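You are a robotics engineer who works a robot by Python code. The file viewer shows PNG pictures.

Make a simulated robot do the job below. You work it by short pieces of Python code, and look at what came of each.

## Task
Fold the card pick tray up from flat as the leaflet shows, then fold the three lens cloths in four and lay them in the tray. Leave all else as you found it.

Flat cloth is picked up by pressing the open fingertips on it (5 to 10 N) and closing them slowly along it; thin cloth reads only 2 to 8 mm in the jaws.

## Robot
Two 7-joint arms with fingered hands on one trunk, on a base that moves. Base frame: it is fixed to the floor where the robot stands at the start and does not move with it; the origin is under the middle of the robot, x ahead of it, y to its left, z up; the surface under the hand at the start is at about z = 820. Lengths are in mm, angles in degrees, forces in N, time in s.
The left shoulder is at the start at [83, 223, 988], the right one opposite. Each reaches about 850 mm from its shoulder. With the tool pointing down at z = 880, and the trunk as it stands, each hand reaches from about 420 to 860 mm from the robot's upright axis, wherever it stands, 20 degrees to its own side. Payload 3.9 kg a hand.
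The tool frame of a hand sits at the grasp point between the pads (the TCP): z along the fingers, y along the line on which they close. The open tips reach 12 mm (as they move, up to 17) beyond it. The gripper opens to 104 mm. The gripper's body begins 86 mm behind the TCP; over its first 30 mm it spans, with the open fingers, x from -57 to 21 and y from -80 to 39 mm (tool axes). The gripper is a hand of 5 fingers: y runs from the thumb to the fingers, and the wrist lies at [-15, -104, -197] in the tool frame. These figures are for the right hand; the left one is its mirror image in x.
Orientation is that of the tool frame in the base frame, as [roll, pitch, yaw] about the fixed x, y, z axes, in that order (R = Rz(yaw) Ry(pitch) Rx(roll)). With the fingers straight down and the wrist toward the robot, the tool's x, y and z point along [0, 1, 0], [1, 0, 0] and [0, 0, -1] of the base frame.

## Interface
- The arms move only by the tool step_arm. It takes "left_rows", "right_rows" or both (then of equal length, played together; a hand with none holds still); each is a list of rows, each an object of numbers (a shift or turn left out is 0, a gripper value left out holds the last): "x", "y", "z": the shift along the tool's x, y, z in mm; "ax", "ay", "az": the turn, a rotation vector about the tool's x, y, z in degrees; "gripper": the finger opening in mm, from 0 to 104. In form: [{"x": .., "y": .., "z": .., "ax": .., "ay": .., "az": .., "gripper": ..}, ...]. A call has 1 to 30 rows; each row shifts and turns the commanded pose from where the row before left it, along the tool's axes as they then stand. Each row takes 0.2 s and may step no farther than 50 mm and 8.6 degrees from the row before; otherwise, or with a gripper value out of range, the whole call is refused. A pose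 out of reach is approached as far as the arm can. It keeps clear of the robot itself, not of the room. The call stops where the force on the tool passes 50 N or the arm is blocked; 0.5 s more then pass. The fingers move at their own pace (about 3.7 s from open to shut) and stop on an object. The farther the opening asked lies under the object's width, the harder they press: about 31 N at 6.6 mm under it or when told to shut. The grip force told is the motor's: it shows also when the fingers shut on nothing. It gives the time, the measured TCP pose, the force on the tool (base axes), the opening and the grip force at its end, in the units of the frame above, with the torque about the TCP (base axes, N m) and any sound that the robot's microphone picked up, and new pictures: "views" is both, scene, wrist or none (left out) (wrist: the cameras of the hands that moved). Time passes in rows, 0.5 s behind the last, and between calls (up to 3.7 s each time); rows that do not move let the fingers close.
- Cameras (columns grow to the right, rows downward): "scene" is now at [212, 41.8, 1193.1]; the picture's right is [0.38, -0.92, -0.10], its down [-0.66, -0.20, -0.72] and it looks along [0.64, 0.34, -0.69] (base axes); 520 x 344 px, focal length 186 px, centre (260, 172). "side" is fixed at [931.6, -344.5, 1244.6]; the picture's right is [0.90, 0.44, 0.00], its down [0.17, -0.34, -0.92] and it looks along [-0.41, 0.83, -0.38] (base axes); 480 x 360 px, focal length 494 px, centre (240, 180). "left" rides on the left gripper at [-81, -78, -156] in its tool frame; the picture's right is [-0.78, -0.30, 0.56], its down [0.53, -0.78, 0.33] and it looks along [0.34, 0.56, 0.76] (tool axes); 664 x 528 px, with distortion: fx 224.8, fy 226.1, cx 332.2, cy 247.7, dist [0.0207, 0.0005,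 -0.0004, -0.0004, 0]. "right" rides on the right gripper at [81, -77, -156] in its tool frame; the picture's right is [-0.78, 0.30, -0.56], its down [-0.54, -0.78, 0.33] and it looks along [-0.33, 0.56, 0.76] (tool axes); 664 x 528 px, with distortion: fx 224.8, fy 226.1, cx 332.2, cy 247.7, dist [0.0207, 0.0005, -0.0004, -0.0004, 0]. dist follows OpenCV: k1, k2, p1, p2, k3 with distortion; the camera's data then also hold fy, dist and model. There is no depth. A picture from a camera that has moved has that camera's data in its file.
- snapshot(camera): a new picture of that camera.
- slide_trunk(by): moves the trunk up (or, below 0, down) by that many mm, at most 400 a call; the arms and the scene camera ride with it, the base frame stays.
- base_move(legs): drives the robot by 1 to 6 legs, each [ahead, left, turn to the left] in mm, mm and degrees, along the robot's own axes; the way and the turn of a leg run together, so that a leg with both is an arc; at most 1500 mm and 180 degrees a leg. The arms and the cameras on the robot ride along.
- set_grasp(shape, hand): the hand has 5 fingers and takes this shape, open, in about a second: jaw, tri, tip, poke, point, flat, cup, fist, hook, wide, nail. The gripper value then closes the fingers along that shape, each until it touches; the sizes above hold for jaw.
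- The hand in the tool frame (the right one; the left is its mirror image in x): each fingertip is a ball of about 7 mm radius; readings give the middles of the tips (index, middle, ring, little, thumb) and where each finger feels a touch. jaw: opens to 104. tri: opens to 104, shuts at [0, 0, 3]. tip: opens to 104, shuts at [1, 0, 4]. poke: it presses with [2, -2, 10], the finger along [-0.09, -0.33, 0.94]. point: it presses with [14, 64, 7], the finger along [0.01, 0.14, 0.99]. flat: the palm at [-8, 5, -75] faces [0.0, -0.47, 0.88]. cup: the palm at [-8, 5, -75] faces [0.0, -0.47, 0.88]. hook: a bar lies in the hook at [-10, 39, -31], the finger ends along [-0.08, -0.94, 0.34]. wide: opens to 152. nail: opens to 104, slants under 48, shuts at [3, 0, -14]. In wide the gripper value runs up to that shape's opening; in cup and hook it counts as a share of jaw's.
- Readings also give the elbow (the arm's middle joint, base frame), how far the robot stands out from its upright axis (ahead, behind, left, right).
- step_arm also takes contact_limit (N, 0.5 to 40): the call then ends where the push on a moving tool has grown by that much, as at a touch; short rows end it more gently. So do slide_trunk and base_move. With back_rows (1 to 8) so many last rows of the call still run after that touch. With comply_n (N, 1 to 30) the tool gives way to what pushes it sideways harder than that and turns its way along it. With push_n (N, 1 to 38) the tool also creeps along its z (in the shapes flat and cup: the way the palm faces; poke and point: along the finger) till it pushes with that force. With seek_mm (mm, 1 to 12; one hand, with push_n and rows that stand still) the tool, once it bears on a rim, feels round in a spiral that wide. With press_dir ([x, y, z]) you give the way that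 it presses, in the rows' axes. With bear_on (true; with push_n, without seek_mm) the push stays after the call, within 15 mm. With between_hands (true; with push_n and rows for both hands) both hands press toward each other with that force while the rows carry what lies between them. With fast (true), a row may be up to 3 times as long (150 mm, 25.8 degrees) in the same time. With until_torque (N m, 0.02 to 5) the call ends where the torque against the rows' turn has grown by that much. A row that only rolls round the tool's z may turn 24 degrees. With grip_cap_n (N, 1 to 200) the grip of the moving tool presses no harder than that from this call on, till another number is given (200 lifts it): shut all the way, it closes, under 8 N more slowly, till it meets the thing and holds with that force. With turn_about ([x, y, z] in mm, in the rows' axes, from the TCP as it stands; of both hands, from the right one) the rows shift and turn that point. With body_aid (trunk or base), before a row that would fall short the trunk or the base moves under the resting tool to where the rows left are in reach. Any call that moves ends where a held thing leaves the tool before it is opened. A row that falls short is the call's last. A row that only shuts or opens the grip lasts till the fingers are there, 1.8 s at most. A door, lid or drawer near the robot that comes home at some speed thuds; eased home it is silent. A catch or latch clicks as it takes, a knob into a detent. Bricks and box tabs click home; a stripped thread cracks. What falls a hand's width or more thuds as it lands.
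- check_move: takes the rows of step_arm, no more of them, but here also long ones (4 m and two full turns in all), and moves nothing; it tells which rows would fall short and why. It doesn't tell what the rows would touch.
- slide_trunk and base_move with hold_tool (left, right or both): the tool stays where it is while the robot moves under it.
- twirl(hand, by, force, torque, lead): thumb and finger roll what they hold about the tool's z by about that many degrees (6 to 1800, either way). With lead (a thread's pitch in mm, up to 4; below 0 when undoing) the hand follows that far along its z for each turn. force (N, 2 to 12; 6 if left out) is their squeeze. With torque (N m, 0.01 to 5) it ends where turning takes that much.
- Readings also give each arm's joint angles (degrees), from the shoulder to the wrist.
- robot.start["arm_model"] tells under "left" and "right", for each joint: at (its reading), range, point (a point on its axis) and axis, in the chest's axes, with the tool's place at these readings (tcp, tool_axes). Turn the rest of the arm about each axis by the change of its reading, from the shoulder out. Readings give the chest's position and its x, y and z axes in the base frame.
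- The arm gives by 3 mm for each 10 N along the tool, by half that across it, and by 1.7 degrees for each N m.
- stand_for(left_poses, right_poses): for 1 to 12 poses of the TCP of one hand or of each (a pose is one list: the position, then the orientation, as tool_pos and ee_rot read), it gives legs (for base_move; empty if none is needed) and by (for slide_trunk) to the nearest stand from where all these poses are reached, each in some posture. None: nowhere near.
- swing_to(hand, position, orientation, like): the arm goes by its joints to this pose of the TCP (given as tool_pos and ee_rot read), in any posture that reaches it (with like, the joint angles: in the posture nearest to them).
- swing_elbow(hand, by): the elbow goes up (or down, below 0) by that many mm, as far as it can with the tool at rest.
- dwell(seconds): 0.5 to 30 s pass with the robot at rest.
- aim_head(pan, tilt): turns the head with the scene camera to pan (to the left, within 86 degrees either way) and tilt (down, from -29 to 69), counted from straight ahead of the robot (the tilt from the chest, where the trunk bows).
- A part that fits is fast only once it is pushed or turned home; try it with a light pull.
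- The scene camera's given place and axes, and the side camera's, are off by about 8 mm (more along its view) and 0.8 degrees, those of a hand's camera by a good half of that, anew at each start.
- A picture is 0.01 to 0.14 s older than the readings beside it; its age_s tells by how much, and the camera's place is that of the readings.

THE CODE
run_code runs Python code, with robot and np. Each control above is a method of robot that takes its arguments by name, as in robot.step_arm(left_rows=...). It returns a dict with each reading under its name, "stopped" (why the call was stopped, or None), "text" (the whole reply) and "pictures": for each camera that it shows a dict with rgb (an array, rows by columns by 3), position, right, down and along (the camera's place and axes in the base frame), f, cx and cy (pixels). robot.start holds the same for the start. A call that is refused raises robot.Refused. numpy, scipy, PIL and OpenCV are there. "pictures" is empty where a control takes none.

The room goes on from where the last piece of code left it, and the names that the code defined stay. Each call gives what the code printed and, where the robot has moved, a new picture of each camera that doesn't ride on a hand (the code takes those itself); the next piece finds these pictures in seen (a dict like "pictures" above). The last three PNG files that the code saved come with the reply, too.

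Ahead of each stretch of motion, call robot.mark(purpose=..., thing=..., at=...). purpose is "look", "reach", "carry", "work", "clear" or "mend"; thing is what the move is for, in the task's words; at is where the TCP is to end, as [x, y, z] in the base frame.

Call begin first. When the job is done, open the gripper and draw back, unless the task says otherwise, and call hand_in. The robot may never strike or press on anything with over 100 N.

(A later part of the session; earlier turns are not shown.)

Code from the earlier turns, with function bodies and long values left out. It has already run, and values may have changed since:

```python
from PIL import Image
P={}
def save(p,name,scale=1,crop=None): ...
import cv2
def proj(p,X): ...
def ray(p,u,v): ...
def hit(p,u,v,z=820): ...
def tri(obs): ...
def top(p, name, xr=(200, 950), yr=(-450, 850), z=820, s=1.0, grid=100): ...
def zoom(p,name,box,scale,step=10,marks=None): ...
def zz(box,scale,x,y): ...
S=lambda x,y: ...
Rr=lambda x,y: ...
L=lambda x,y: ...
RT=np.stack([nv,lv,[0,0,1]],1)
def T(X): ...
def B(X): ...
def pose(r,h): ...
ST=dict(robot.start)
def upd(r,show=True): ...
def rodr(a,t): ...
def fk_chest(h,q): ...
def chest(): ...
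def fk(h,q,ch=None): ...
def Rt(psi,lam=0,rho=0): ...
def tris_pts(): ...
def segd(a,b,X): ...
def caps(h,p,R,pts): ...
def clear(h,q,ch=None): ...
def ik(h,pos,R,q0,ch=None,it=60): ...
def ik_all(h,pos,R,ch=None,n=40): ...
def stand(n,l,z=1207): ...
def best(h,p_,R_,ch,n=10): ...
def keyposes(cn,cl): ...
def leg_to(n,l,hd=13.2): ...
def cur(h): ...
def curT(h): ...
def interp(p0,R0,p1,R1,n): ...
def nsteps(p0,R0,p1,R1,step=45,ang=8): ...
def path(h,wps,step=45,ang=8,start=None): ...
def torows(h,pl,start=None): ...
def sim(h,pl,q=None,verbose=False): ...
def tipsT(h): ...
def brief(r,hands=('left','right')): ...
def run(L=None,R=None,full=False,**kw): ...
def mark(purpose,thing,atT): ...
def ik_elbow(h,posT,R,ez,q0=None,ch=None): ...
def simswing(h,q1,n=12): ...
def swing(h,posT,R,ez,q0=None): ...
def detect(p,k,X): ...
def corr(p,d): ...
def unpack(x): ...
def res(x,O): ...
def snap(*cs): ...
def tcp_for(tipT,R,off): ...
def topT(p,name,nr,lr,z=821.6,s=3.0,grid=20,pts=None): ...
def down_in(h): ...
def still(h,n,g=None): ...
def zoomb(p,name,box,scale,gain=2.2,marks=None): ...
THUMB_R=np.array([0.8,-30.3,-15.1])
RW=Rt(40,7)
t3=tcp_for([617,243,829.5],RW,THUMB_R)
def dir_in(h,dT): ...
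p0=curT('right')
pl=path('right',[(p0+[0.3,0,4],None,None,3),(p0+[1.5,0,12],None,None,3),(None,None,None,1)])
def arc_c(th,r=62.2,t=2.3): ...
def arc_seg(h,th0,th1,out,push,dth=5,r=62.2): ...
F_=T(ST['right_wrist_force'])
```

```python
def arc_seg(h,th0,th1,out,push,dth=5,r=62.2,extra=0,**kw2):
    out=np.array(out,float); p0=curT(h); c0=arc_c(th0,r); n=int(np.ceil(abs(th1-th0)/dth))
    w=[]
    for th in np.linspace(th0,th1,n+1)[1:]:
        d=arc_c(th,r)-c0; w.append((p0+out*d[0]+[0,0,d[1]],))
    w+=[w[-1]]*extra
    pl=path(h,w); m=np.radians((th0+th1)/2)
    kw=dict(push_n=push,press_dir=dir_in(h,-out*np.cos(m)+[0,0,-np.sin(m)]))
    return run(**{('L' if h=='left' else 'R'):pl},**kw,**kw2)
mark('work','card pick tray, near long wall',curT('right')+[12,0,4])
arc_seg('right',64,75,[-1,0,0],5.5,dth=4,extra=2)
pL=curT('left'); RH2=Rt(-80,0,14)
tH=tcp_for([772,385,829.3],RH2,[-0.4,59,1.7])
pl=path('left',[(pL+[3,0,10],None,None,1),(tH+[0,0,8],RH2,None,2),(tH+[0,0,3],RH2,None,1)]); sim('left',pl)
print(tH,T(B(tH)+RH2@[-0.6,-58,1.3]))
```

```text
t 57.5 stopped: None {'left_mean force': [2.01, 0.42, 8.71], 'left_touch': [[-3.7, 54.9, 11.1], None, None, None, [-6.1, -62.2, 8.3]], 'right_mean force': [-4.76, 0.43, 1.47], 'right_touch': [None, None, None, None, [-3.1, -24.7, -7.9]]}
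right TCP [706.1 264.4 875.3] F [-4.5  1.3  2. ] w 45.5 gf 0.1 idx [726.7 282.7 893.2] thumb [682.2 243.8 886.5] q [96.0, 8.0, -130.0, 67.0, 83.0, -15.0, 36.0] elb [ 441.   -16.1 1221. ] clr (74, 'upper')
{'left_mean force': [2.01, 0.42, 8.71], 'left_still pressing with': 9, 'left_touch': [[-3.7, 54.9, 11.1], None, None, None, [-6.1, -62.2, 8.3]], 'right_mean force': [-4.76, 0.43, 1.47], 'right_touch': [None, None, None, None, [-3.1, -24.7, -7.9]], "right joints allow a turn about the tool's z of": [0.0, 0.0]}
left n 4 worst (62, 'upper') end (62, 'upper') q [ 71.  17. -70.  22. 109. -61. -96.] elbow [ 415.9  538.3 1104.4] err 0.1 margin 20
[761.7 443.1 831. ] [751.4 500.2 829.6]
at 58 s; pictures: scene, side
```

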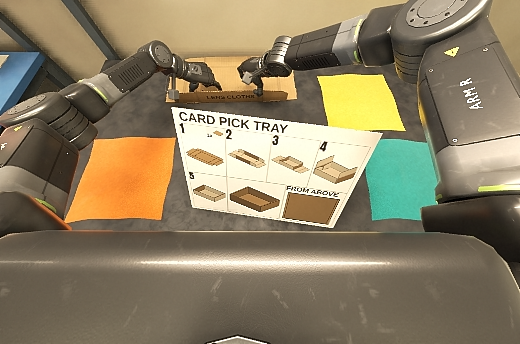

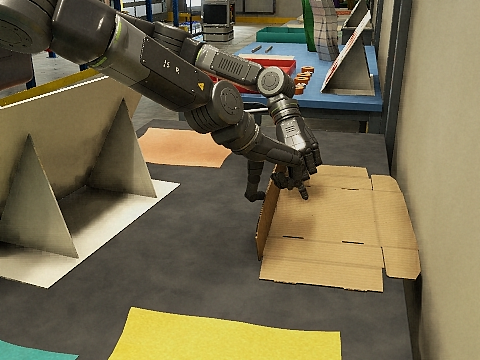

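```python
RH2=Rt(-78,0,19); tH=tcp_for([770,385,829.3],RH2,[-0.4,59,1.7])
pl=path('left',[(pL+[3,0,10],None,None,1),(tH+[0,0,8],RH2,None,2),(tH+[0,0,2],RH2,None,1)]); sim('left',pl)
mark('reach','card pick tray, floor',tH)
run(L=pl)
mark('work','card pick tray, hold the floor down',tH)
run(L=still('left',4),push_n=9,press_dir=down_in('left'),bear_on=True)
print(T(ST['right_wrist_force']))
mark('work','card pick tray, near long wall',curT('right')+[32,0,0])
arc_seg('right',75,104,[-1,0,0],2.5,dth=5)
snap('left','right')
save(P['right'],'a.png',1.5); save(P['left'],'b.png',1.5)
```

```text
left n 4 worst (107, 'upper') end (107, 'upper') q [ 68.  26. -72.  41. 105. -51. -86.] elbow [ 394.6  585.8 1091.8] err 0.1 margin 39
t 58.8 stopped: None {'left_touch': [[-3.2, 54.8, 10.4], None, None, None, None], 'right_touch': [None, None, None, None, [-3.3, -27.3, -8.4]]}
left TCP [755.  443.  834.4] F [-5.1  1.9 10.9] w 97.5 gf 0.1 idx [766.1 395.8 829.9] thumb [744.2 501.6 832.4] q [67.0, 26.0, -71.0, 41.0, 104.0, -52.0, -87.0] elb [ 394.3  586.4 1091. ] clr (108, 'upper')
{'left_touch': [[-3.2, 54.8, 10.4], None, None, None, None], 'right_touch': [None, None, None, None, [-3.3, -27.3, -8.4]], "left joints allow a turn about the tool's z of": [10.0, -30.0]}
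t 60.1 stopped: None {'left_mean force': [-3.36, 1.57, 9.63], 'left_touch': [[-3.3, 55.2, 10.8], None, None, None, None], 'right_mean force': [-3.5, -1.36, 1.18], 'right_touch': [None, None, None, None, [-1.5, -26.1, -7.7]]}
left TCP [756.1 443.4 833.8] F [-2.2  1.3  9.6] w 91.5 gf 0.0 idx [766.6 394.7 830. ] thumb [745.  501.9 831.9] q [67.0, 26.0, -71.0, 41.0, 104.0, -51.0, -86.0] elb [ 394.6  587.4 1091. ] clr (108, 'upper')
{'left_mean force': [-3.36, 1.57, 9.63], 'left_still pressing with': 9, 'left_touch': [[-3.3, 55.2, 10.8], None, None, None, None], 'right_mean force': [-3.5, -1.36, 1.18], 'right_touch': [None, None, None, None, [-1.5, -26.1, -7.7]], "left joints allow a turn about the tool's z of": [10.0, -30.0]}
[-3.7  0.   1.2]
t 61.9 stopped: None {'left_touch': [[-3.2, 55.3, 9.1], None, None, None, None], 'right_touch': [None, None, None, None, [-3.0, -25.3, -7.1]]}
right TCP [737.2 264.1 872.4] F [-3.3  1.3  1.1] w 45.5 gf 0.1 idx [757.8 282.4 890.3] thumb [712.  244.2 883.3] q [89.0, 7.0, -121.0, 56.0, 98.0, -20.0, 12.0] elb [ 440.4   -9.8 1186. ] clr (46, 'upper')
{'left_still pressing with': 9, 'left_touch': [[-3.2, 55.3, 9.1], None, None, None, None], 'right_touch': [None, None, None, None, [-3.0, -25.3, -7.1]], "right joints allow a turn about the tool's z of": [0.0, 0.0]}
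at 62 s; pictures: scene, side, a.png, b.png
```

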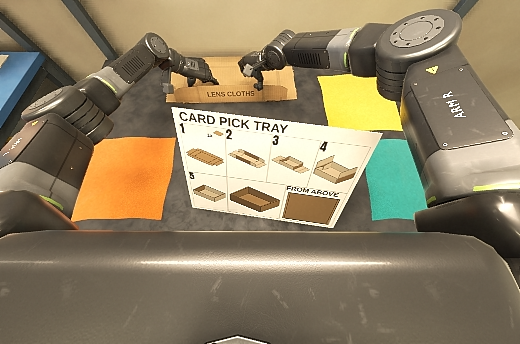

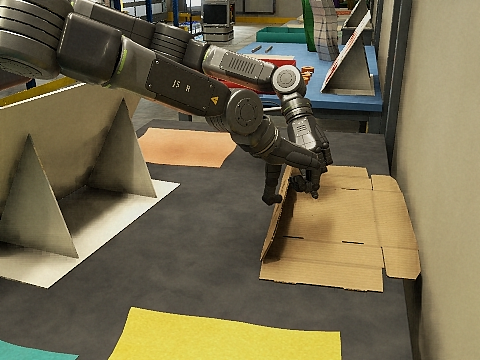

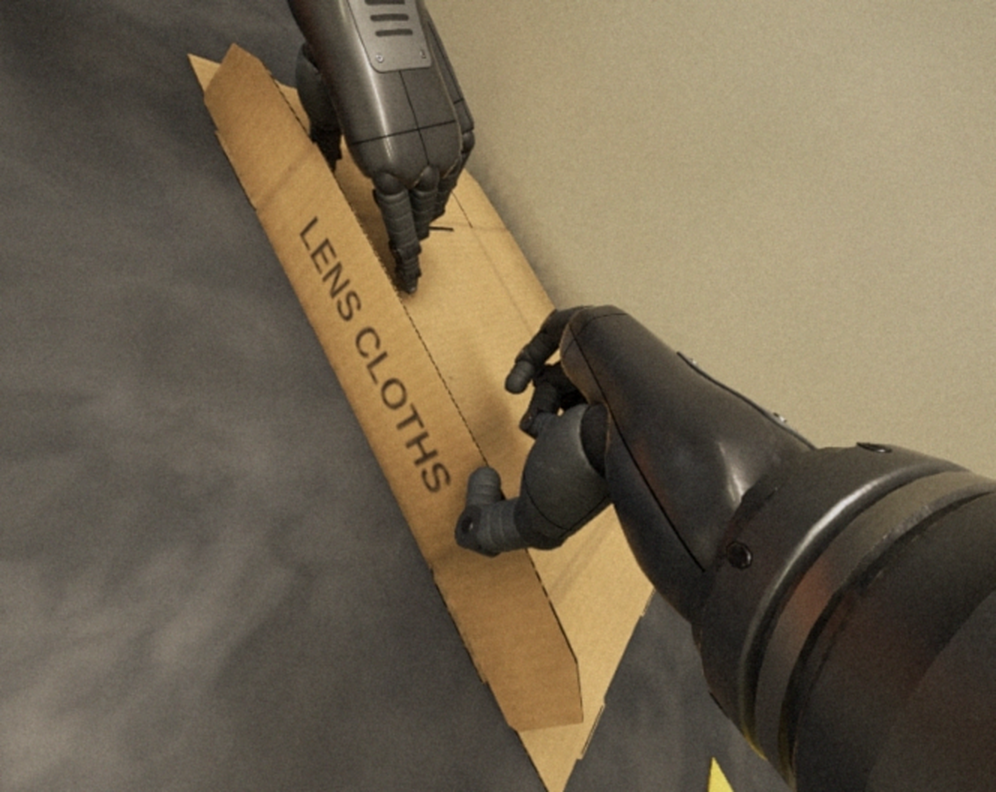

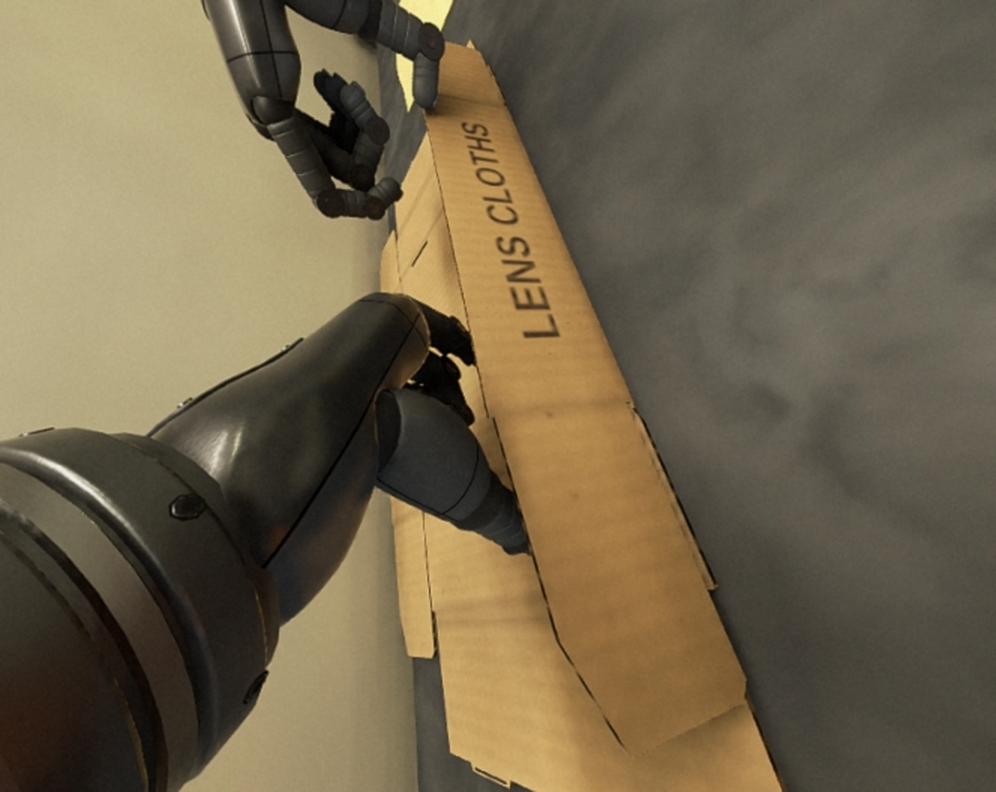

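```python
def cur(h,cmd=False):
    p,R=pose(ST,h); return p,R
def defl(h):  # commanded minus measured position, from the load on the tool
    F=np.array(ST[h+'_wrist_force'],float); return -0.3*F if np.linalg.norm(F)>1.5 else np.zeros(3)
_torows=torows
def torows(h,pl,start=None,rel=False):
    return _torows(h,pl,start)
def path_abs(h,wps,**k):
    "like path, but the way points are true places even when the tool starts out loaded"
    d=defl(h); return [(a-d,b,g) for a,b,g in path(h,wps,**k)]
BOX=dict(cn=789.5,cl=334,yaw=2.9,wN=105,wF=0,eNR=0,eNL=0,eFR=0,eFL=0,oR=0,oL=0,sR=0,sL=0,iR=0,iL=0)
def boxpolys(bx,z0=821.5):
    a=np.radians(bx['yaw']); Bv=np.array([np.cos(a),np.sin(a),0]); Av=np.array([-np.sin(a),np.cos(a),0]); Z=np.array([0,0,1.]); C=np.array([bx['cn'],bx['cl'],z0])
    cs=lambda d:(np.cos(np.radians(d)),np.sin(np.radians(d)))
    out={'floor':[C+i*123.5*Av+j*96.3*Bv for i,j in((1,1),(1,-1),(-1,-1),(-1,1))]}
    for w,j in(('N',-1),('F',1)):
        c,s=cs(bx['w'+w]); u=j*Bv*c+Z*s; nin=-j*Bv*s+Z*c; H=C+j*96.3*Bv
        out['w'+w]=[H+119.5*Av,H+119.5*Av+62.2*u,H-119.5*Av+62.2*u,H-119.5*Av]
        for e,i in(('R',-1),('L',1)):
            c2,s2=cs(bx['e'+w+e]); d=i*Av*c2+nin*s2; O=H+i*119.5*Av
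            out['e'+w+e]=[O+x*d+y*u for x,y in((0,2.5),(0,61),(68,56),(93,44),(93,6),(89,2.5))]
    for e,i in(('R',-1),('L',1)):
        O=C+i*123.5*Av; ang=0
        for k,ln,w0,w1 in(('o',63.5,96.5,96.5),('s',7,94.5,94.5),('i',60,94.5,91)):
            ang+=bx[k+e]; c,s=cs(ang); d=i*Av*c+Z*s
            out[k+e]=[O+w0*Bv,O+ln*d+w1*Bv,O+ln*d-w1*Bv,O-w0*Bv]; O=O+ln*d
        for j in(-1,1): out['slot'+e+str(j)]=[C+i*117*Av+j*33.5*Bv,C+i*117*Av+j*69.5*Bv]
    return out
def overlay(p,name,bx=None,scale=2,box=None,only=None):
    bx=bx or BOX; H,W=p['rgb'].shape[:2]; box=box or(0,0,W,H)
    a=np.array(Image.fromarray(p['rgb']).crop(box).resize((int((box[2]-box[0])*scale),int((box[3]-box[1])*scale)),Image.BICUBIC))
    for k,pl in boxpolys(bx).items():
        if only and not any(k.startswith(o) for o in only): continue
        for i in range(len(pl) if len(pl)>2 else 1):
            n=max(2,int(np.linalg.norm(pl[i]-pl[(i+1)%len(pl)])/4))
            uv=(proj(p,np.linspace(pl[i],pl[(i+1)%len(pl)],n)@RT.T)-box[:2]+0.5)*scale
            for u,v in uv:
                if 0<=u<a.shape[1] and 0<=v<a.shape[0]: cv2.circle(a,(int(u),int(v)),1,(0,80,255),-1)
    Image.fromarray(a).save(name)
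def edgescore(ps,bx,sel):
    tot=0; pl=boxpolys(bx)
    for p in ps:
        if 'gx' not in p:
            g=cv2.GaussianBlur(p['rgb'][...,0].astype(np.float32),(0,0),1.0); p['gx']=cv2.Sobel(g,cv2.CV_32F,1,0)/8; p['gy']=cv2.Sobel(g,cv2.CV_32F,0,1)/8
        for k,idx in sel.items():
            q=pl[k]
            for i in idx:
                A,Bq=q[i],q[(i+1)%len(q)]; n=max(4,int(np.linalg.norm(A-Bq)/3))
                uv=proj(p,np.linspace(A,Bq,n)@RT.T).astype(np.float32); t=np.gradient(uv,axis=0); t/=np.linalg.norm(t,axis=1,keepdims=True)+1e-6
                gx=cv2.remap(p['gx'],uv[:,:1].copy(),uv[:,1:].copy(),cv2.INTER_LINEAR)[:,0]; gy=cv2.remap(p['gy'],uv[:,:1].copy(),uv[:,1:].copy(),cv2.INTER_LINEAR)[:,0]
                tot+=np.minimum(np.abs(gx*t[:,1]-gy*t[:,0]),25).sum()
    return tot
def fitbox(ps,params,sel,rounds=2):
    for r_ in range(rounds):
        for k,(rng,st) in params.items():
            vs=BOX[k]+np.arange(-rng,rng+1e-6,st); sc=[edgescore(ps,{**BOX,k:v},sel) for v in vs]; BOX[k]=float(np.round(vs[int(np.argmax(sc))],2))
    print({k:BOX[k] for k in params})
FLAT={'iR':[0,1,2],'iL':[0,1,2],'eFR':[1,2,3],'eFL':[1,2,3],'wF':[1]}
fitbox([P['left'],P['right']],{'cn':(4,.5),'cl':(4,.5),'yaw':(1.5,.2)},FLAT)
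fitbox([P['left'],P['right']],{'wN':(10,1)},{'wN':[1],'eNR':[1,2,3],'eNL':[1,2,3]})
p0=curT('right'); mark('clear','card pick tray, near long wall',p0+[-32,0,14])
run(R=path('right',[(p0+[-12,0,2],None,None,2),(p0+[-26,0,4],None,None,2),(p0+[-32,0,14],None,None,1)]))
snap('left','right','side')
BOX['wN']=92; fitbox([P['left'],P['right'],P['side']],{'wN':(20,1)},{'wN':[1],'eNR':[1,2,3],'eNL':[1,2,3]})
overlay(P['right'],'a.png',scale=1.8); overlay(P['left'],'b.png',scale=1.8); overlay(P['side'],'c.png',scale=5,box=(220,140,440,310))
```

```text
{'cn': 790.0, 'cl': 338.5, 'yaw': 2.5}
{'wN': 112.0}
t 63.6 stopped: None {'left_touch': [[-4.5, 55.3, 10.0], None, None, None, None]}
right TCP [707.  262.2 886.3] F [0.4 0.1 0. ] w 45.8 gf 0.0 idx [727.6 280.5 904.3] thumb [681.8 242.2 897.1] q [91.0, 13.0, -118.0, 69.0, 77.0, -23.0, 32.0] elb [ 437.4  -39.9 1199. ] clr (60, 'upper')
{'left_still pressing with': 9, 'left_touch': [[-4.5, 55.3, 10.0], None, None, None, None], "right joints allow a turn about the tool's z of": [0.0, 0.0]}
{'wN': 103.0}
at 64 s; pictures: scene, side, a.png, b.png, c.png
```

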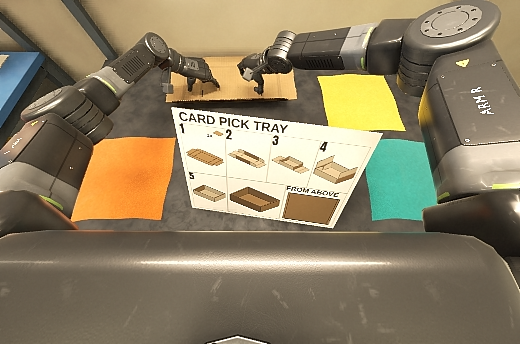

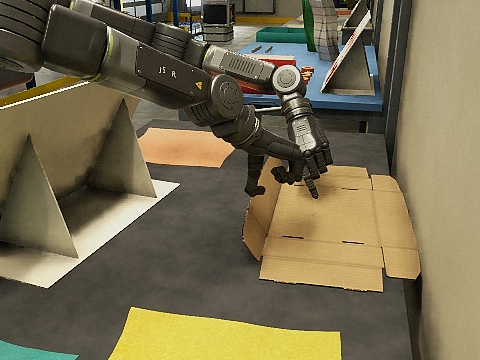

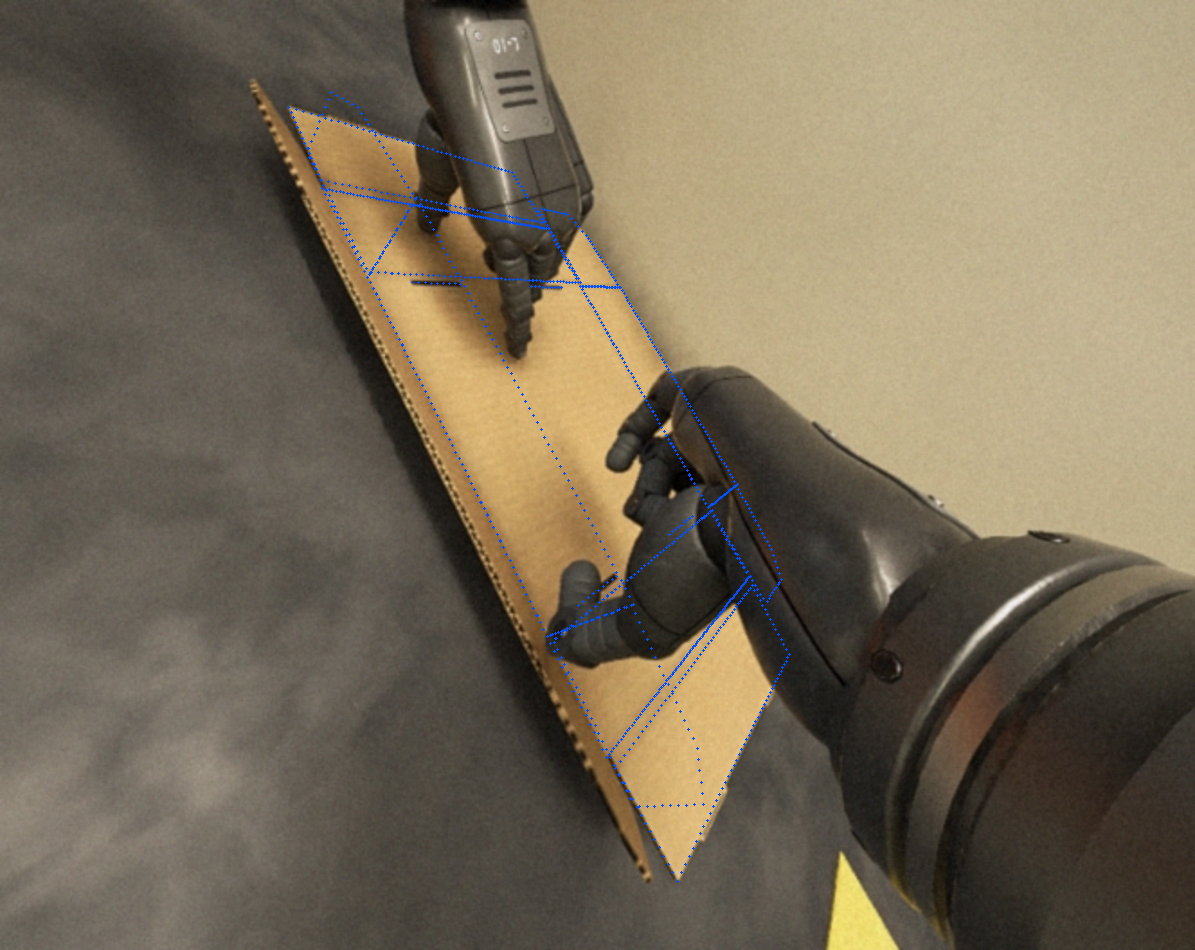

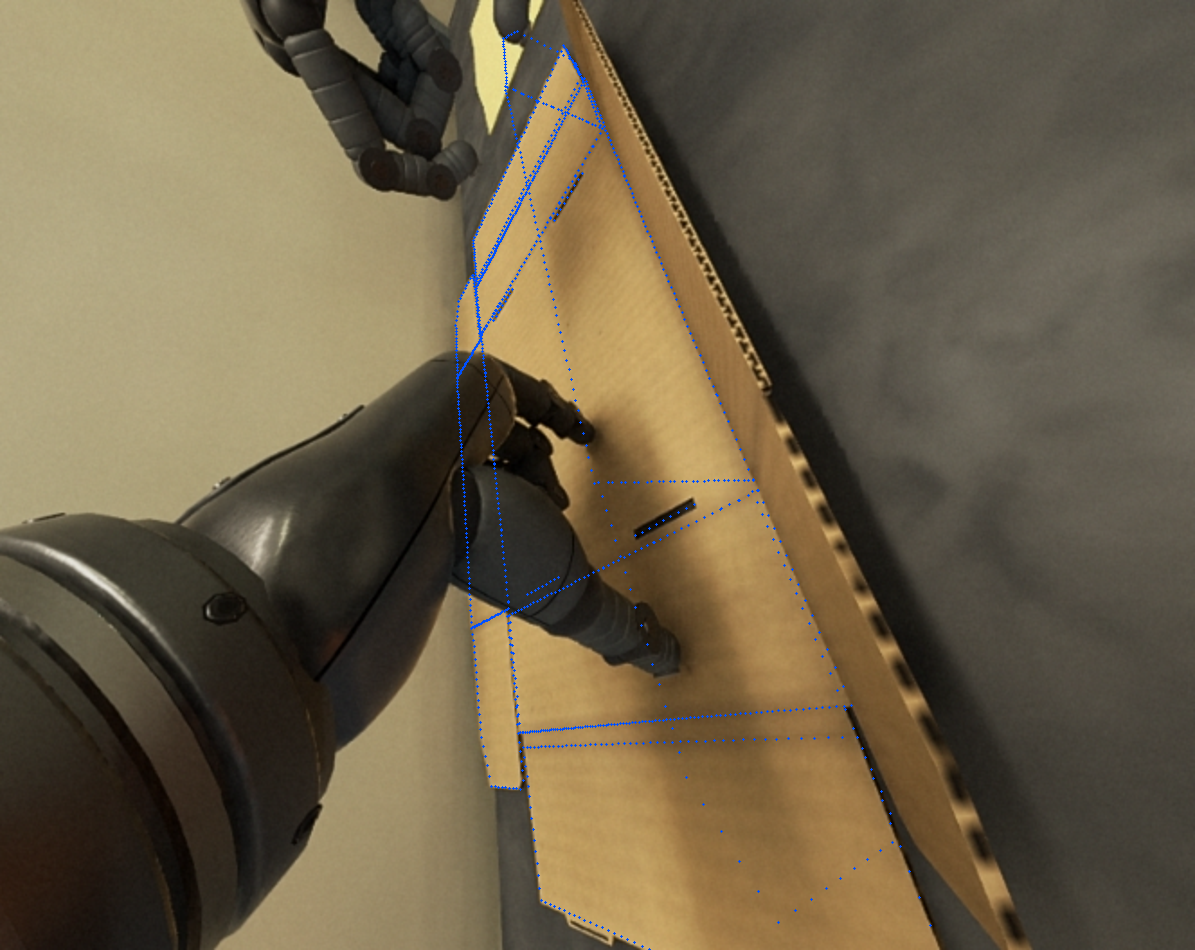

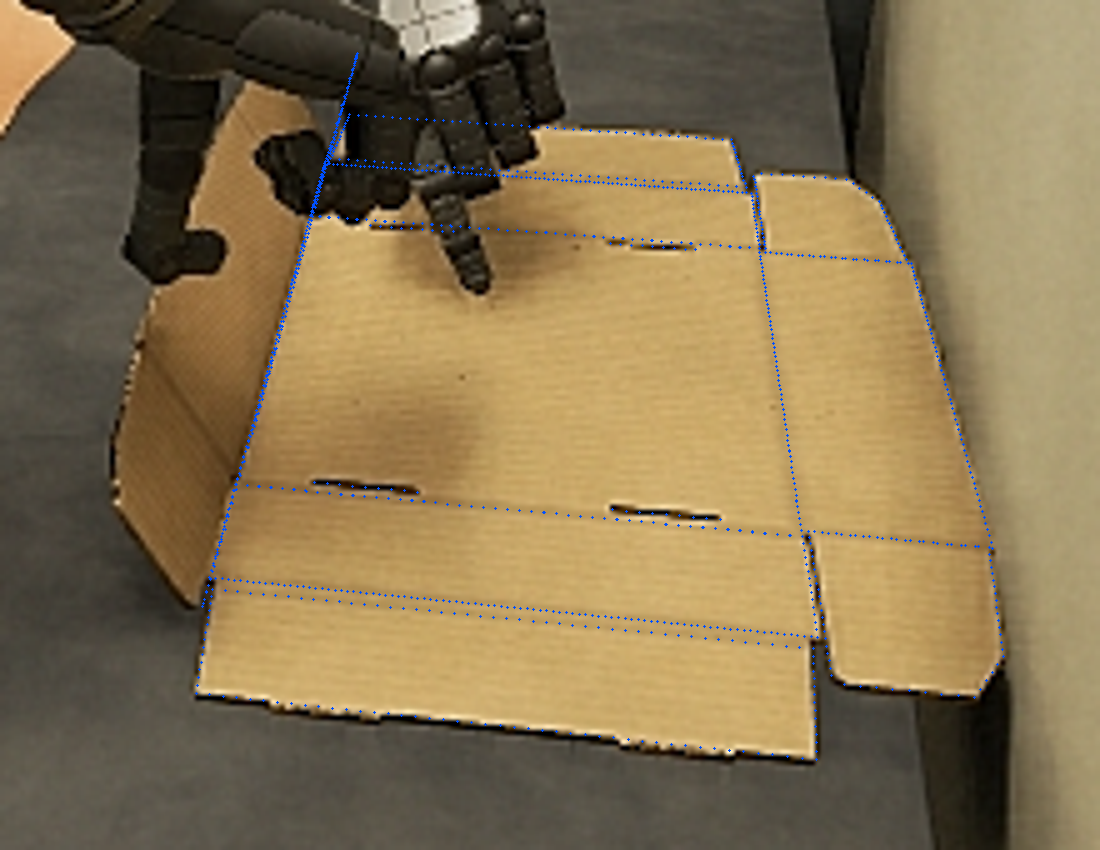

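```python
BOX['wN']=55; fitbox([P['left'],P['right'],P['side']],{'wN':(20,1)},{'wN':[1],'eNR':[1,2,3],'eNL':[1,2,3]})
overlay(P['side'],'c.png',scale=5,box=(220,140,440,310),only=['wN','eN'])
overlay(P['right'],'a.png',scale=1.8,only=['wN','eN'])
snap('left','right','side'); fitbox([P['left'],P['right'],P['side']],{'wN':(8,.5)},{'wN':[1],'eNR':[1,2,3],'eNL':[1,2,3]})
```

```text
{'wN': 53.0}
{'wN': 53.0}
at 66 s; pictures: c.png, a.png
```

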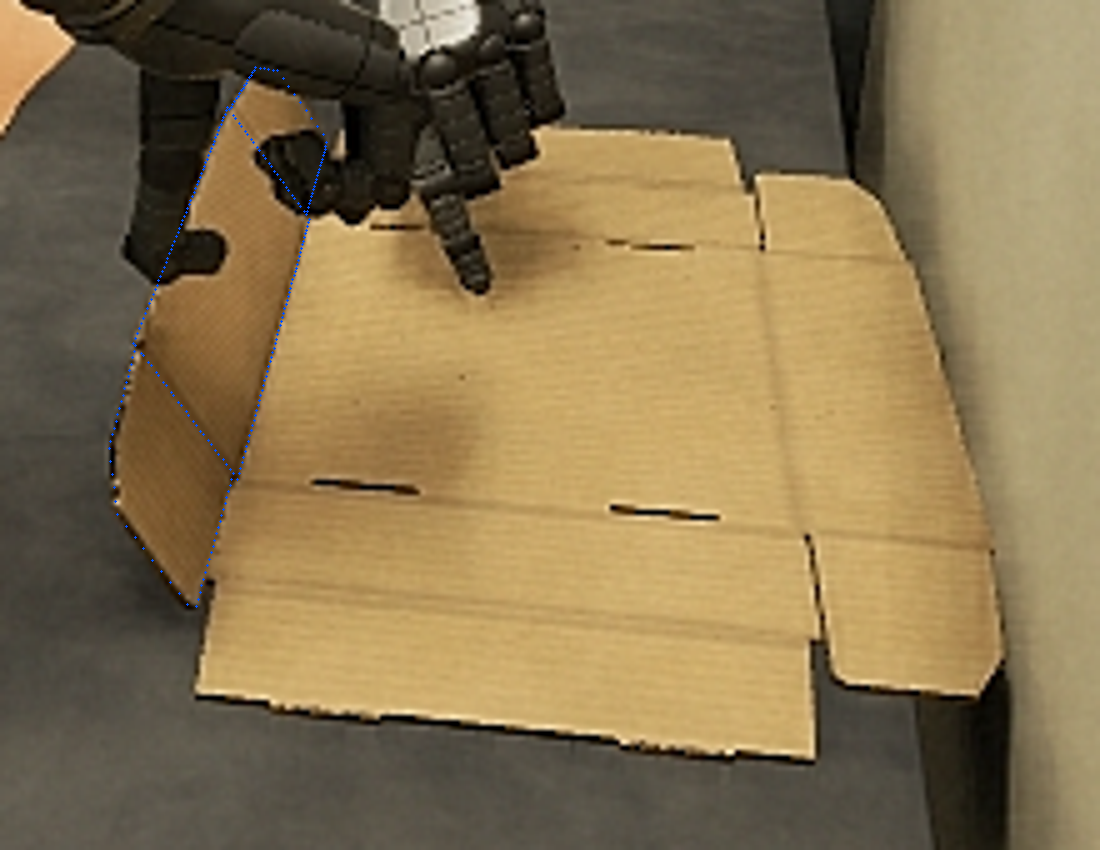

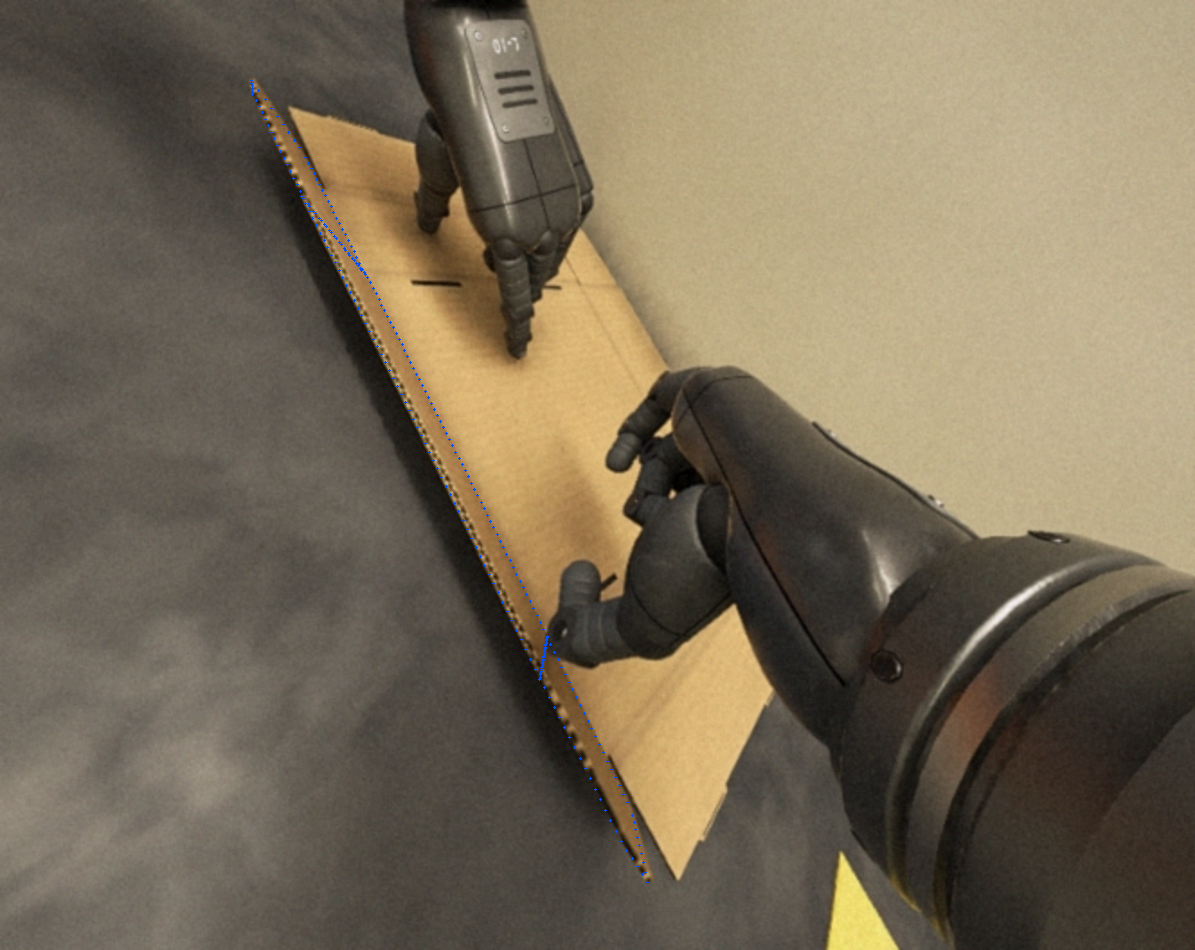

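```python
def bframe(bx=None):
    bx=bx or BOX; a=np.radians(bx['yaw']); return np.array([bx['cn'],bx['cl'],821.5]),np.array([np.cos(a),np.sin(a),0]),np.array([-np.sin(a),np.cos(a),0])
def bp(b,a,z,bx=None):
    "table point from tray coordinates: b across (away from the robot), a along (to the left), z above the card"
    C,Bv,Av=bframe(bx); return C+b*Bv+a*Av+[0,0,z]
def tob(X):
    C,Bv,Av=bframe(); d=np.array(X)-C; return np.round([d@Bv,d@Av,d[2]],1)
def wall_ball(th,rho0=60.5,d=9.3):
    "(outward, up) of a ball that pushes a panel over from outside: at its edge up to 90 deg, then rolling on its face"
    a=np.radians(th); u=np.array([np.cos(a),np.sin(a)]); nin=np.array([-np.sin(a),np.cos(a)])
    if th<=90: return rho0*u-2.3*nin+[7,0]
    return (rho0-d*np.radians(th-90))*u-d*nin
for psi,lam,a_ in [(40,7,-98),(45,18,-105),(50,25,-105)]:
    RW=Rt(psi,lam); w=[]
    c=wall_ball(53); 
    w.append((tcp_for(bp(-96.3-c[0]-12,a_,c[1]+22),RW,THUMB_R),RW)); w.append((tcp_for(bp(-96.3-c[0]-6,a_,c[1]),RW,THUMB_R),RW))
    for th in range(55,160,8):
        c=wall_ball(th); w.append((tcp_for(bp(-96.3-c[0],a_,c[1]),RW,THUMB_R),RW))
    pl=path('right',w); print(psi,lam); sim('right',pl)
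```

```text
40 7
right n 16 worst (-5, 'upper') end (-5, 'upper') q [  78.    3. -107.   37.  104.  -25.  -10.] elbow [ 433.1   17.2 1126.4] err 0.1 margin 26
45 18
right n 17 worst (37, 'upper') end (37, 'upper') q [  88.    2. -144.   46.   53.   12.   71.] elbow [ 441.5   17.1 1175. ] err 0.2 margin 3
50 25
right n 18 worst (14, 'upper') end (14, 'upper') q [  83.    7. -131.   46.   46.   16.   61.] elbow [ 436.5  -13.1 1147.3] err 0.1 margin 16
at 66 s; pictures: none, as the robot has not moved
```

```python
pL,RL=cur('left'); pLT=curT('left'); tip=tipsT('left')[0]; off=np.array(ST['left_fingertips'][0])
R1=RL@rodr([1,0,0],-np.radians(1.6)); t1=tcp_for(tip,R1,off)
rot=rodr([0,0,1],np.radians(-2.5)); C0=bframe()[0]; C1=np.array([725,265,821.5])
t2=C1+rot@(t1-C0); R2=rot@R1
pl=path('left',[(t1,R1,None,3),(t1+(t2-t1)*0.06,R1,None,1),(t2,R2,None,9),(t2,R2,None,1)]); sim('left',pl)
BX2={**BOX,'cn':725,'cl':265,'yaw':0}
RW=Rt(42,7); w=[]; c=wall_ball(53)
w.append((tcp_for(bp(-96.3-c[0]-12,-95,c[1]+22,BX2),RW,THUMB_R),RW)); w.append((tcp_for(bp(-96.3-c[0]-6,-95,c[1],BX2),RW,THUMB_R),RW))
for th in range(55,160,8):
    c=wall_ball(th); w.append((tcp_for(bp(-96.3-c[0],-95,c[1],BX2),RW,THUMB_R),RW))
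sim('right',path('right',w))
print(tipsT('right'))
```

```text
left n 14 worst (101, 'fore') end (101, 'fore') q [ 65.  33. -77.  67.  96. -43. -67.] elbow [ 373.3  620.7 1083.9] err 0.1 margin 56
right n 18 worst (40, 'cam') end (73, 'upper') q [  94.   17. -134.   72.   82.   -7.   30.] elbow [ 432.9  -66.6 1207.8] err 0.2 margin 13
[[727.6 280.5 904.3]
 [705.3 249.9 931.9]
 [712.4 234.  939.7]
 [719.2 224.4 945.8]
 [681.8 242.2 897.1]]
at 66 s; pictures: none, as the robot has not moved
```

```python
mark('carry','card pick tray',t2)
run(L=pl,push_n=11,press_dir=down_in('left'),bear_on=True)
snap('left','right','side')
BOX.update(cn=725,cl=265,yaw=0)
ALL={**FLAT,'wN':[1],'eNR':[1,2,3],'eNL':[1,2,3]}
fitbox([P['left'],P['right'],P['side']],{'cn':(12,1),'cl':(12,1),'yaw':(5,.5)},ALL,3)
fitbox([P['left'],P['right'],P['side']],{'cn':(2,.25),'cl':(2,.25),'yaw':(1,.1),'wN':(5,.5)},ALL)
overlay(P['right'],'a.png',scale=1.6); overlay(P['side'],'c.png',scale=4,box=(160,140,440,340))
```

```text
t 68.8 stopped: None {'left_touch': [[-4.1, 54.7, 11.6], None, None, None, [-3.4, -63.7, 7.9]]}
left TCP [700.1 372.7 833.5] F [ 2.7  3.6 11.4] w 88.9 gf 0.1 idx [708.9 323.7 829.7] thumb [690.2 430.1 830.7] q [64.0, 32.0, -76.0, 67.0, 94.0, -43.0, -66.0] elb [ 373.2  619.1 1081. ] clr (100, 'fore')
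{'left_still pressing with': 11, 'left_touch': [[-4.1, 54.7, 11.6], None, None, None, [-3.4, -63.7, 7.9]], "left joints allow a turn about the tool's z of": [60.0, -20.0]}
{'cn': 732.0, 'cl': 275.0, 'yaw': 0.0}
{'cn': 732.0, 'cl': 274.5, 'yaw': -0.2, 'wN': 53.0}
at 69 s; pictures: scene, side, a.png, c.png
```

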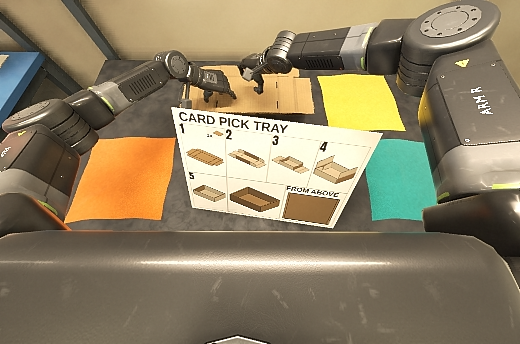

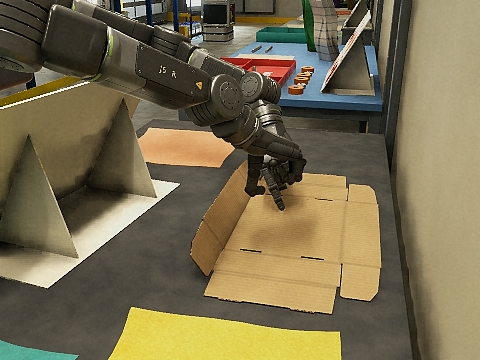

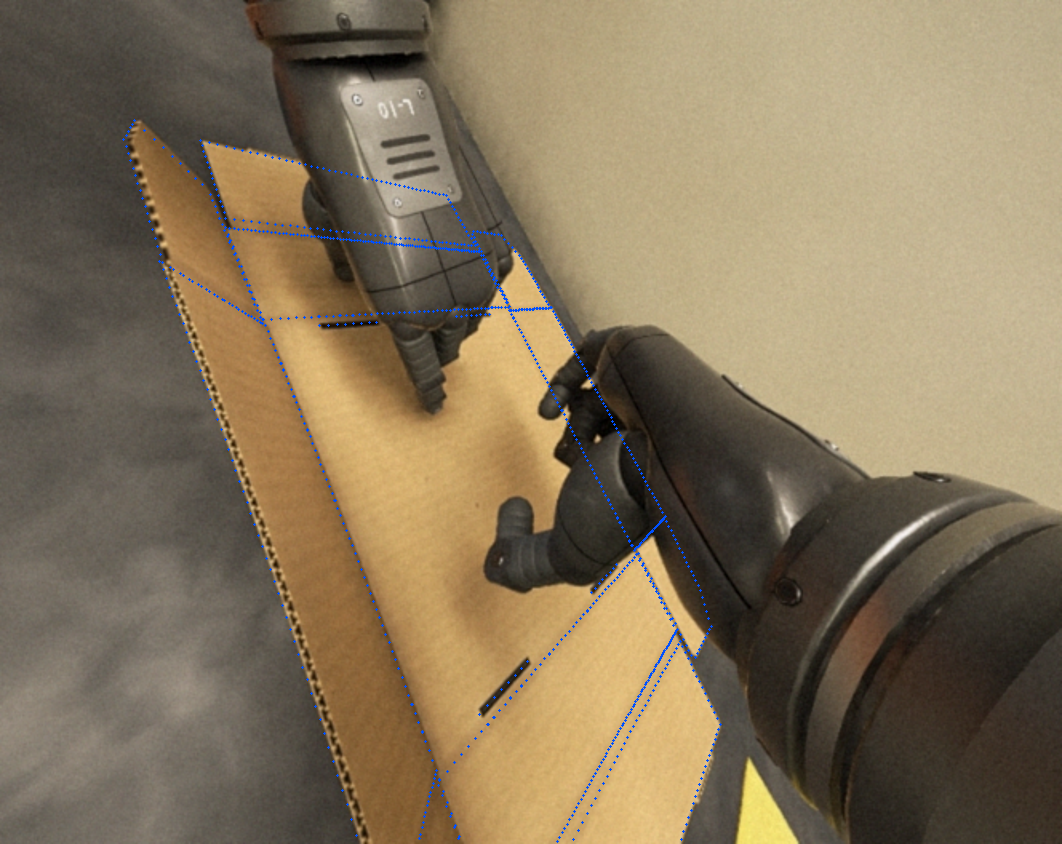

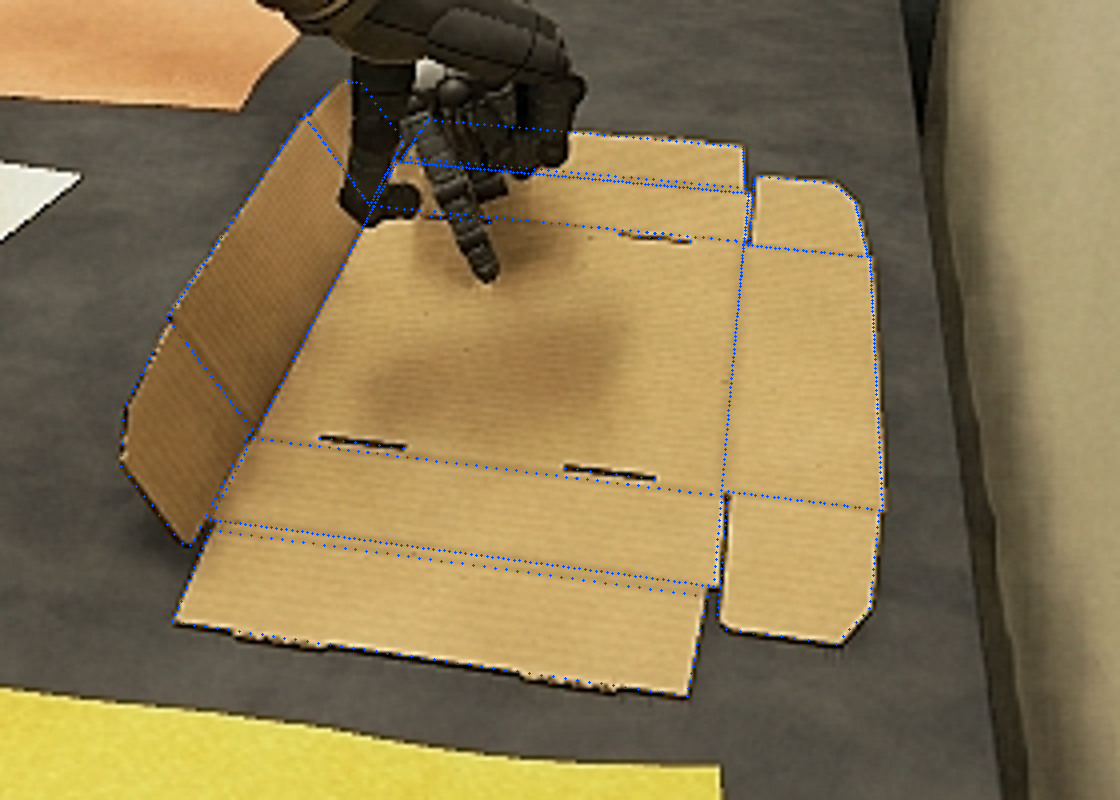

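```python
THO=np.array([0.1,-58.5,1.9]); RW=Rt(48,12); aW=-85
def onwall(th,dr=0):
    c=arc_c(th); a=np.radians(th); return tcp_for(bp(-96.3-c[0]-dr*np.cos(a),aW,c[1]+dr*np.sin(a)),RW,THO)
pl=path('right',[(onwall(53)+[0,0,28],RW,104,6),(onwall(53,4),RW,104,3)]); 
sim('right',pl+path('right',[(onwall(th),RW) for th in range(60,160,10)],start=pl[-1][:2]))
mark('reach','card pick tray, near long wall',onwall(53))
run(R=pl)
print(ST['right_fingertips'][4],tob(tipsT('right')[4]),arc_c(53))
snap('left','right'); overlay(P['left'],'b.png',scale=4,box=(280,0,520,200),only=['wN'])
```

```text
right n 19 worst (49, 'upper') end (49, 'upper') q [  87.   18. -115.   64.  105.  -16.   -8.] elbow [ 431.1  -67.8 1174.2] err 0.2 margin 32
t 71.2 stopped: None {'left_touch': [[-2.8, 56.1, 10.1], None, None, None, [-5.0, -64.0, 7.5]]}
right TCP [627.7 232.4 893.3] F [ 0.4 -0.1  0.2] w 99.3 gf 0.0 idx [666.  276.2 903.5] thumb [589.6 188.7 879. ] q [90.0, 29.0, -114.0, 94.0, 50.0, -22.0, 47.0] elb [ 409.8 -126.9 1191. ] clr (58, 'cam')
{'left_still pressing with': 11, 'left_touch': [[-2.8, 56.1, 10.1], None, None, None, [-5.0, -64.0, 7.5]], "right joints allow a turn about the tool's z of": [180.0, -20.0]}
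[-0.9, -59.6, 1.7] [-142.1  -86.3   57.5] [42.70904583 54.46421308]
at 71 s; pictures: scene, side, b.png
```

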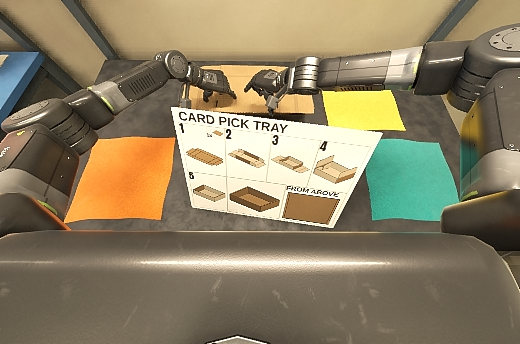

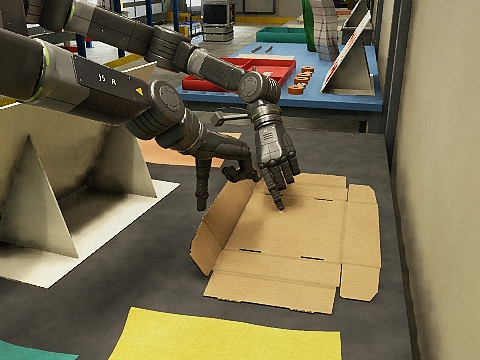

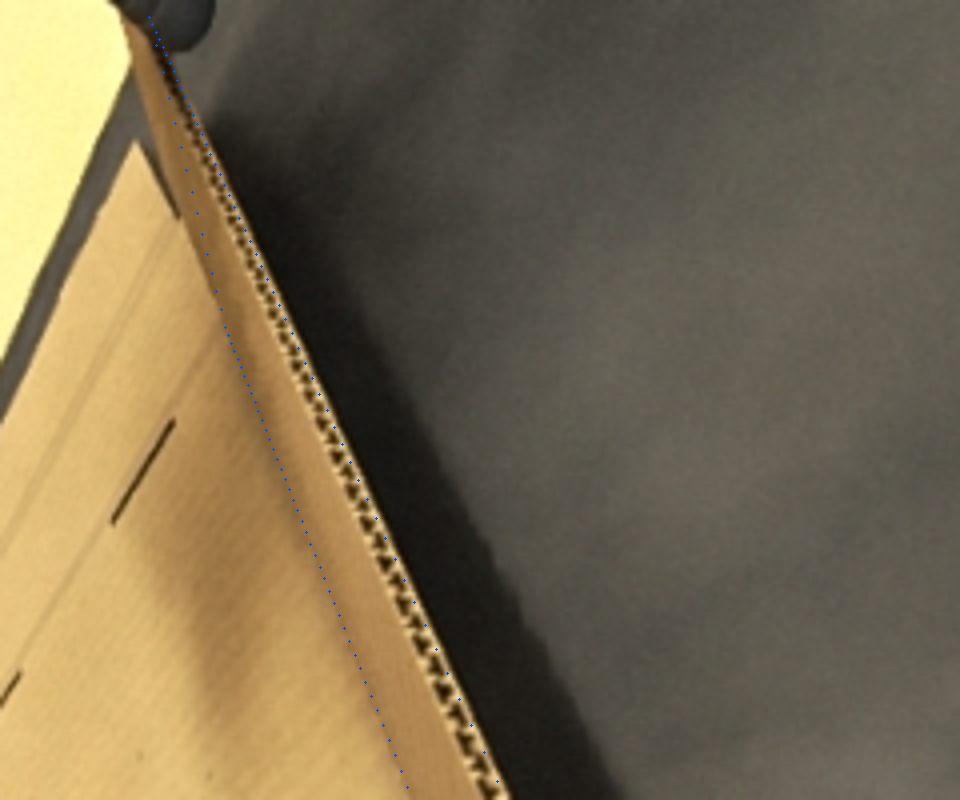

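```python
mark('work','card pick tray, near long wall',onwall(105))
pl=path('right',[(onwall(55),RW,None,2)]+[(onwall(th),RW) for th in (60,65,70,75,80)])
run(R=pl,push_n=3.5,press_dir=dir_in('right',[np.cos(np.radians(66)),0,-np.sin(np.radians(66))]))
print(tob(tipsT('right')[4]),arc_c(80))
if np.linalg.norm(ST['right_wrist_force'])>1.5:
    arc_seg('right',80,106,[-1,0,0],5,dth=5.5)
    print(tob(tipsT('right')[4]),arc_c(106))
snap('left','right','side')
BOX['wN']=106
fitbox([P['left'],P['right'],P['side']],{'wN':(12,1),'cn':(4,.5),'cl':(4,.5),'yaw':(2,.25)},ALL,2)
overlay(P['right'],'a.png',scale=1.6)
```

```text
t 73.2 stopped: None {'left_touch': [[-3.1, 54.6, 11.3], None, None, None, [-3.6, -64.1, 7.4]], 'right_touch': [None, None, None, None, [-5.5, -55.6, 5.0]]}
right TCP [658.4 231.7 899.7] F [-2.  -0.7  3. ] w 98.0 gf 0.1 idx [697.2 275.1 909.5] thumb [621.4 189.6 885.7] q [94.0, 25.0, -119.0, 86.0, 62.0, -16.0, 40.0] elb [ 420.  -105.7 1212. ] clr (80, 'fore')
{'left_still pressing with': 11, 'left_touch': [[-3.1, 54.6, 11.3], None, None, None, [-3.6, -64.1, 7.4]], 'right_touch': [None, None, None, None, [-5.5, -55.6, 5.0]], "right joints allow a turn about the tool's z of": [170.0, 0.0]}
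[-110.3  -85.3   64.2] [16.45964182 66.97798938]
t 74.8 stopped: None {'left_touch': [[-2.7, 54.6, 10.2], None, None, None, [-4.6, -64.2, 8.5]], 'right_touch': [None, None, None, None, [-3.9, -53.8, 3.6]]}
right TCP [686.8 231.3 894.4] F [-2.7 -1.2  1.8] w 94.4 gf 0.0 idx [725.6 274.7 904.3] thumb [647.6 189.7 880.8] q [98.0, 19.0, -128.0, 78.0, 81.0, -8.0, 28.0] elb [ 429.4  -74.  1229. ] clr (91, 'upper')
{'left_still pressing with': 11, 'left_touch': [[-2.7, 54.6, 10.2], None, None, None, [-4.6, -64.2, 8.5]], 'right_touch': [None, None, None, None, [-3.9, -53.8, 3.6]], "right joints allow a turn about the tool's z of": [0.0, 0.0]}
[-84.1 -85.1  59.3] [-11.54007429  66.54678136]
{'wN': 110.0, 'cn': 731.5, 'cl': 274.0, 'yaw': -0.2}
at 75 s; pictures: scene, side, a.png
```

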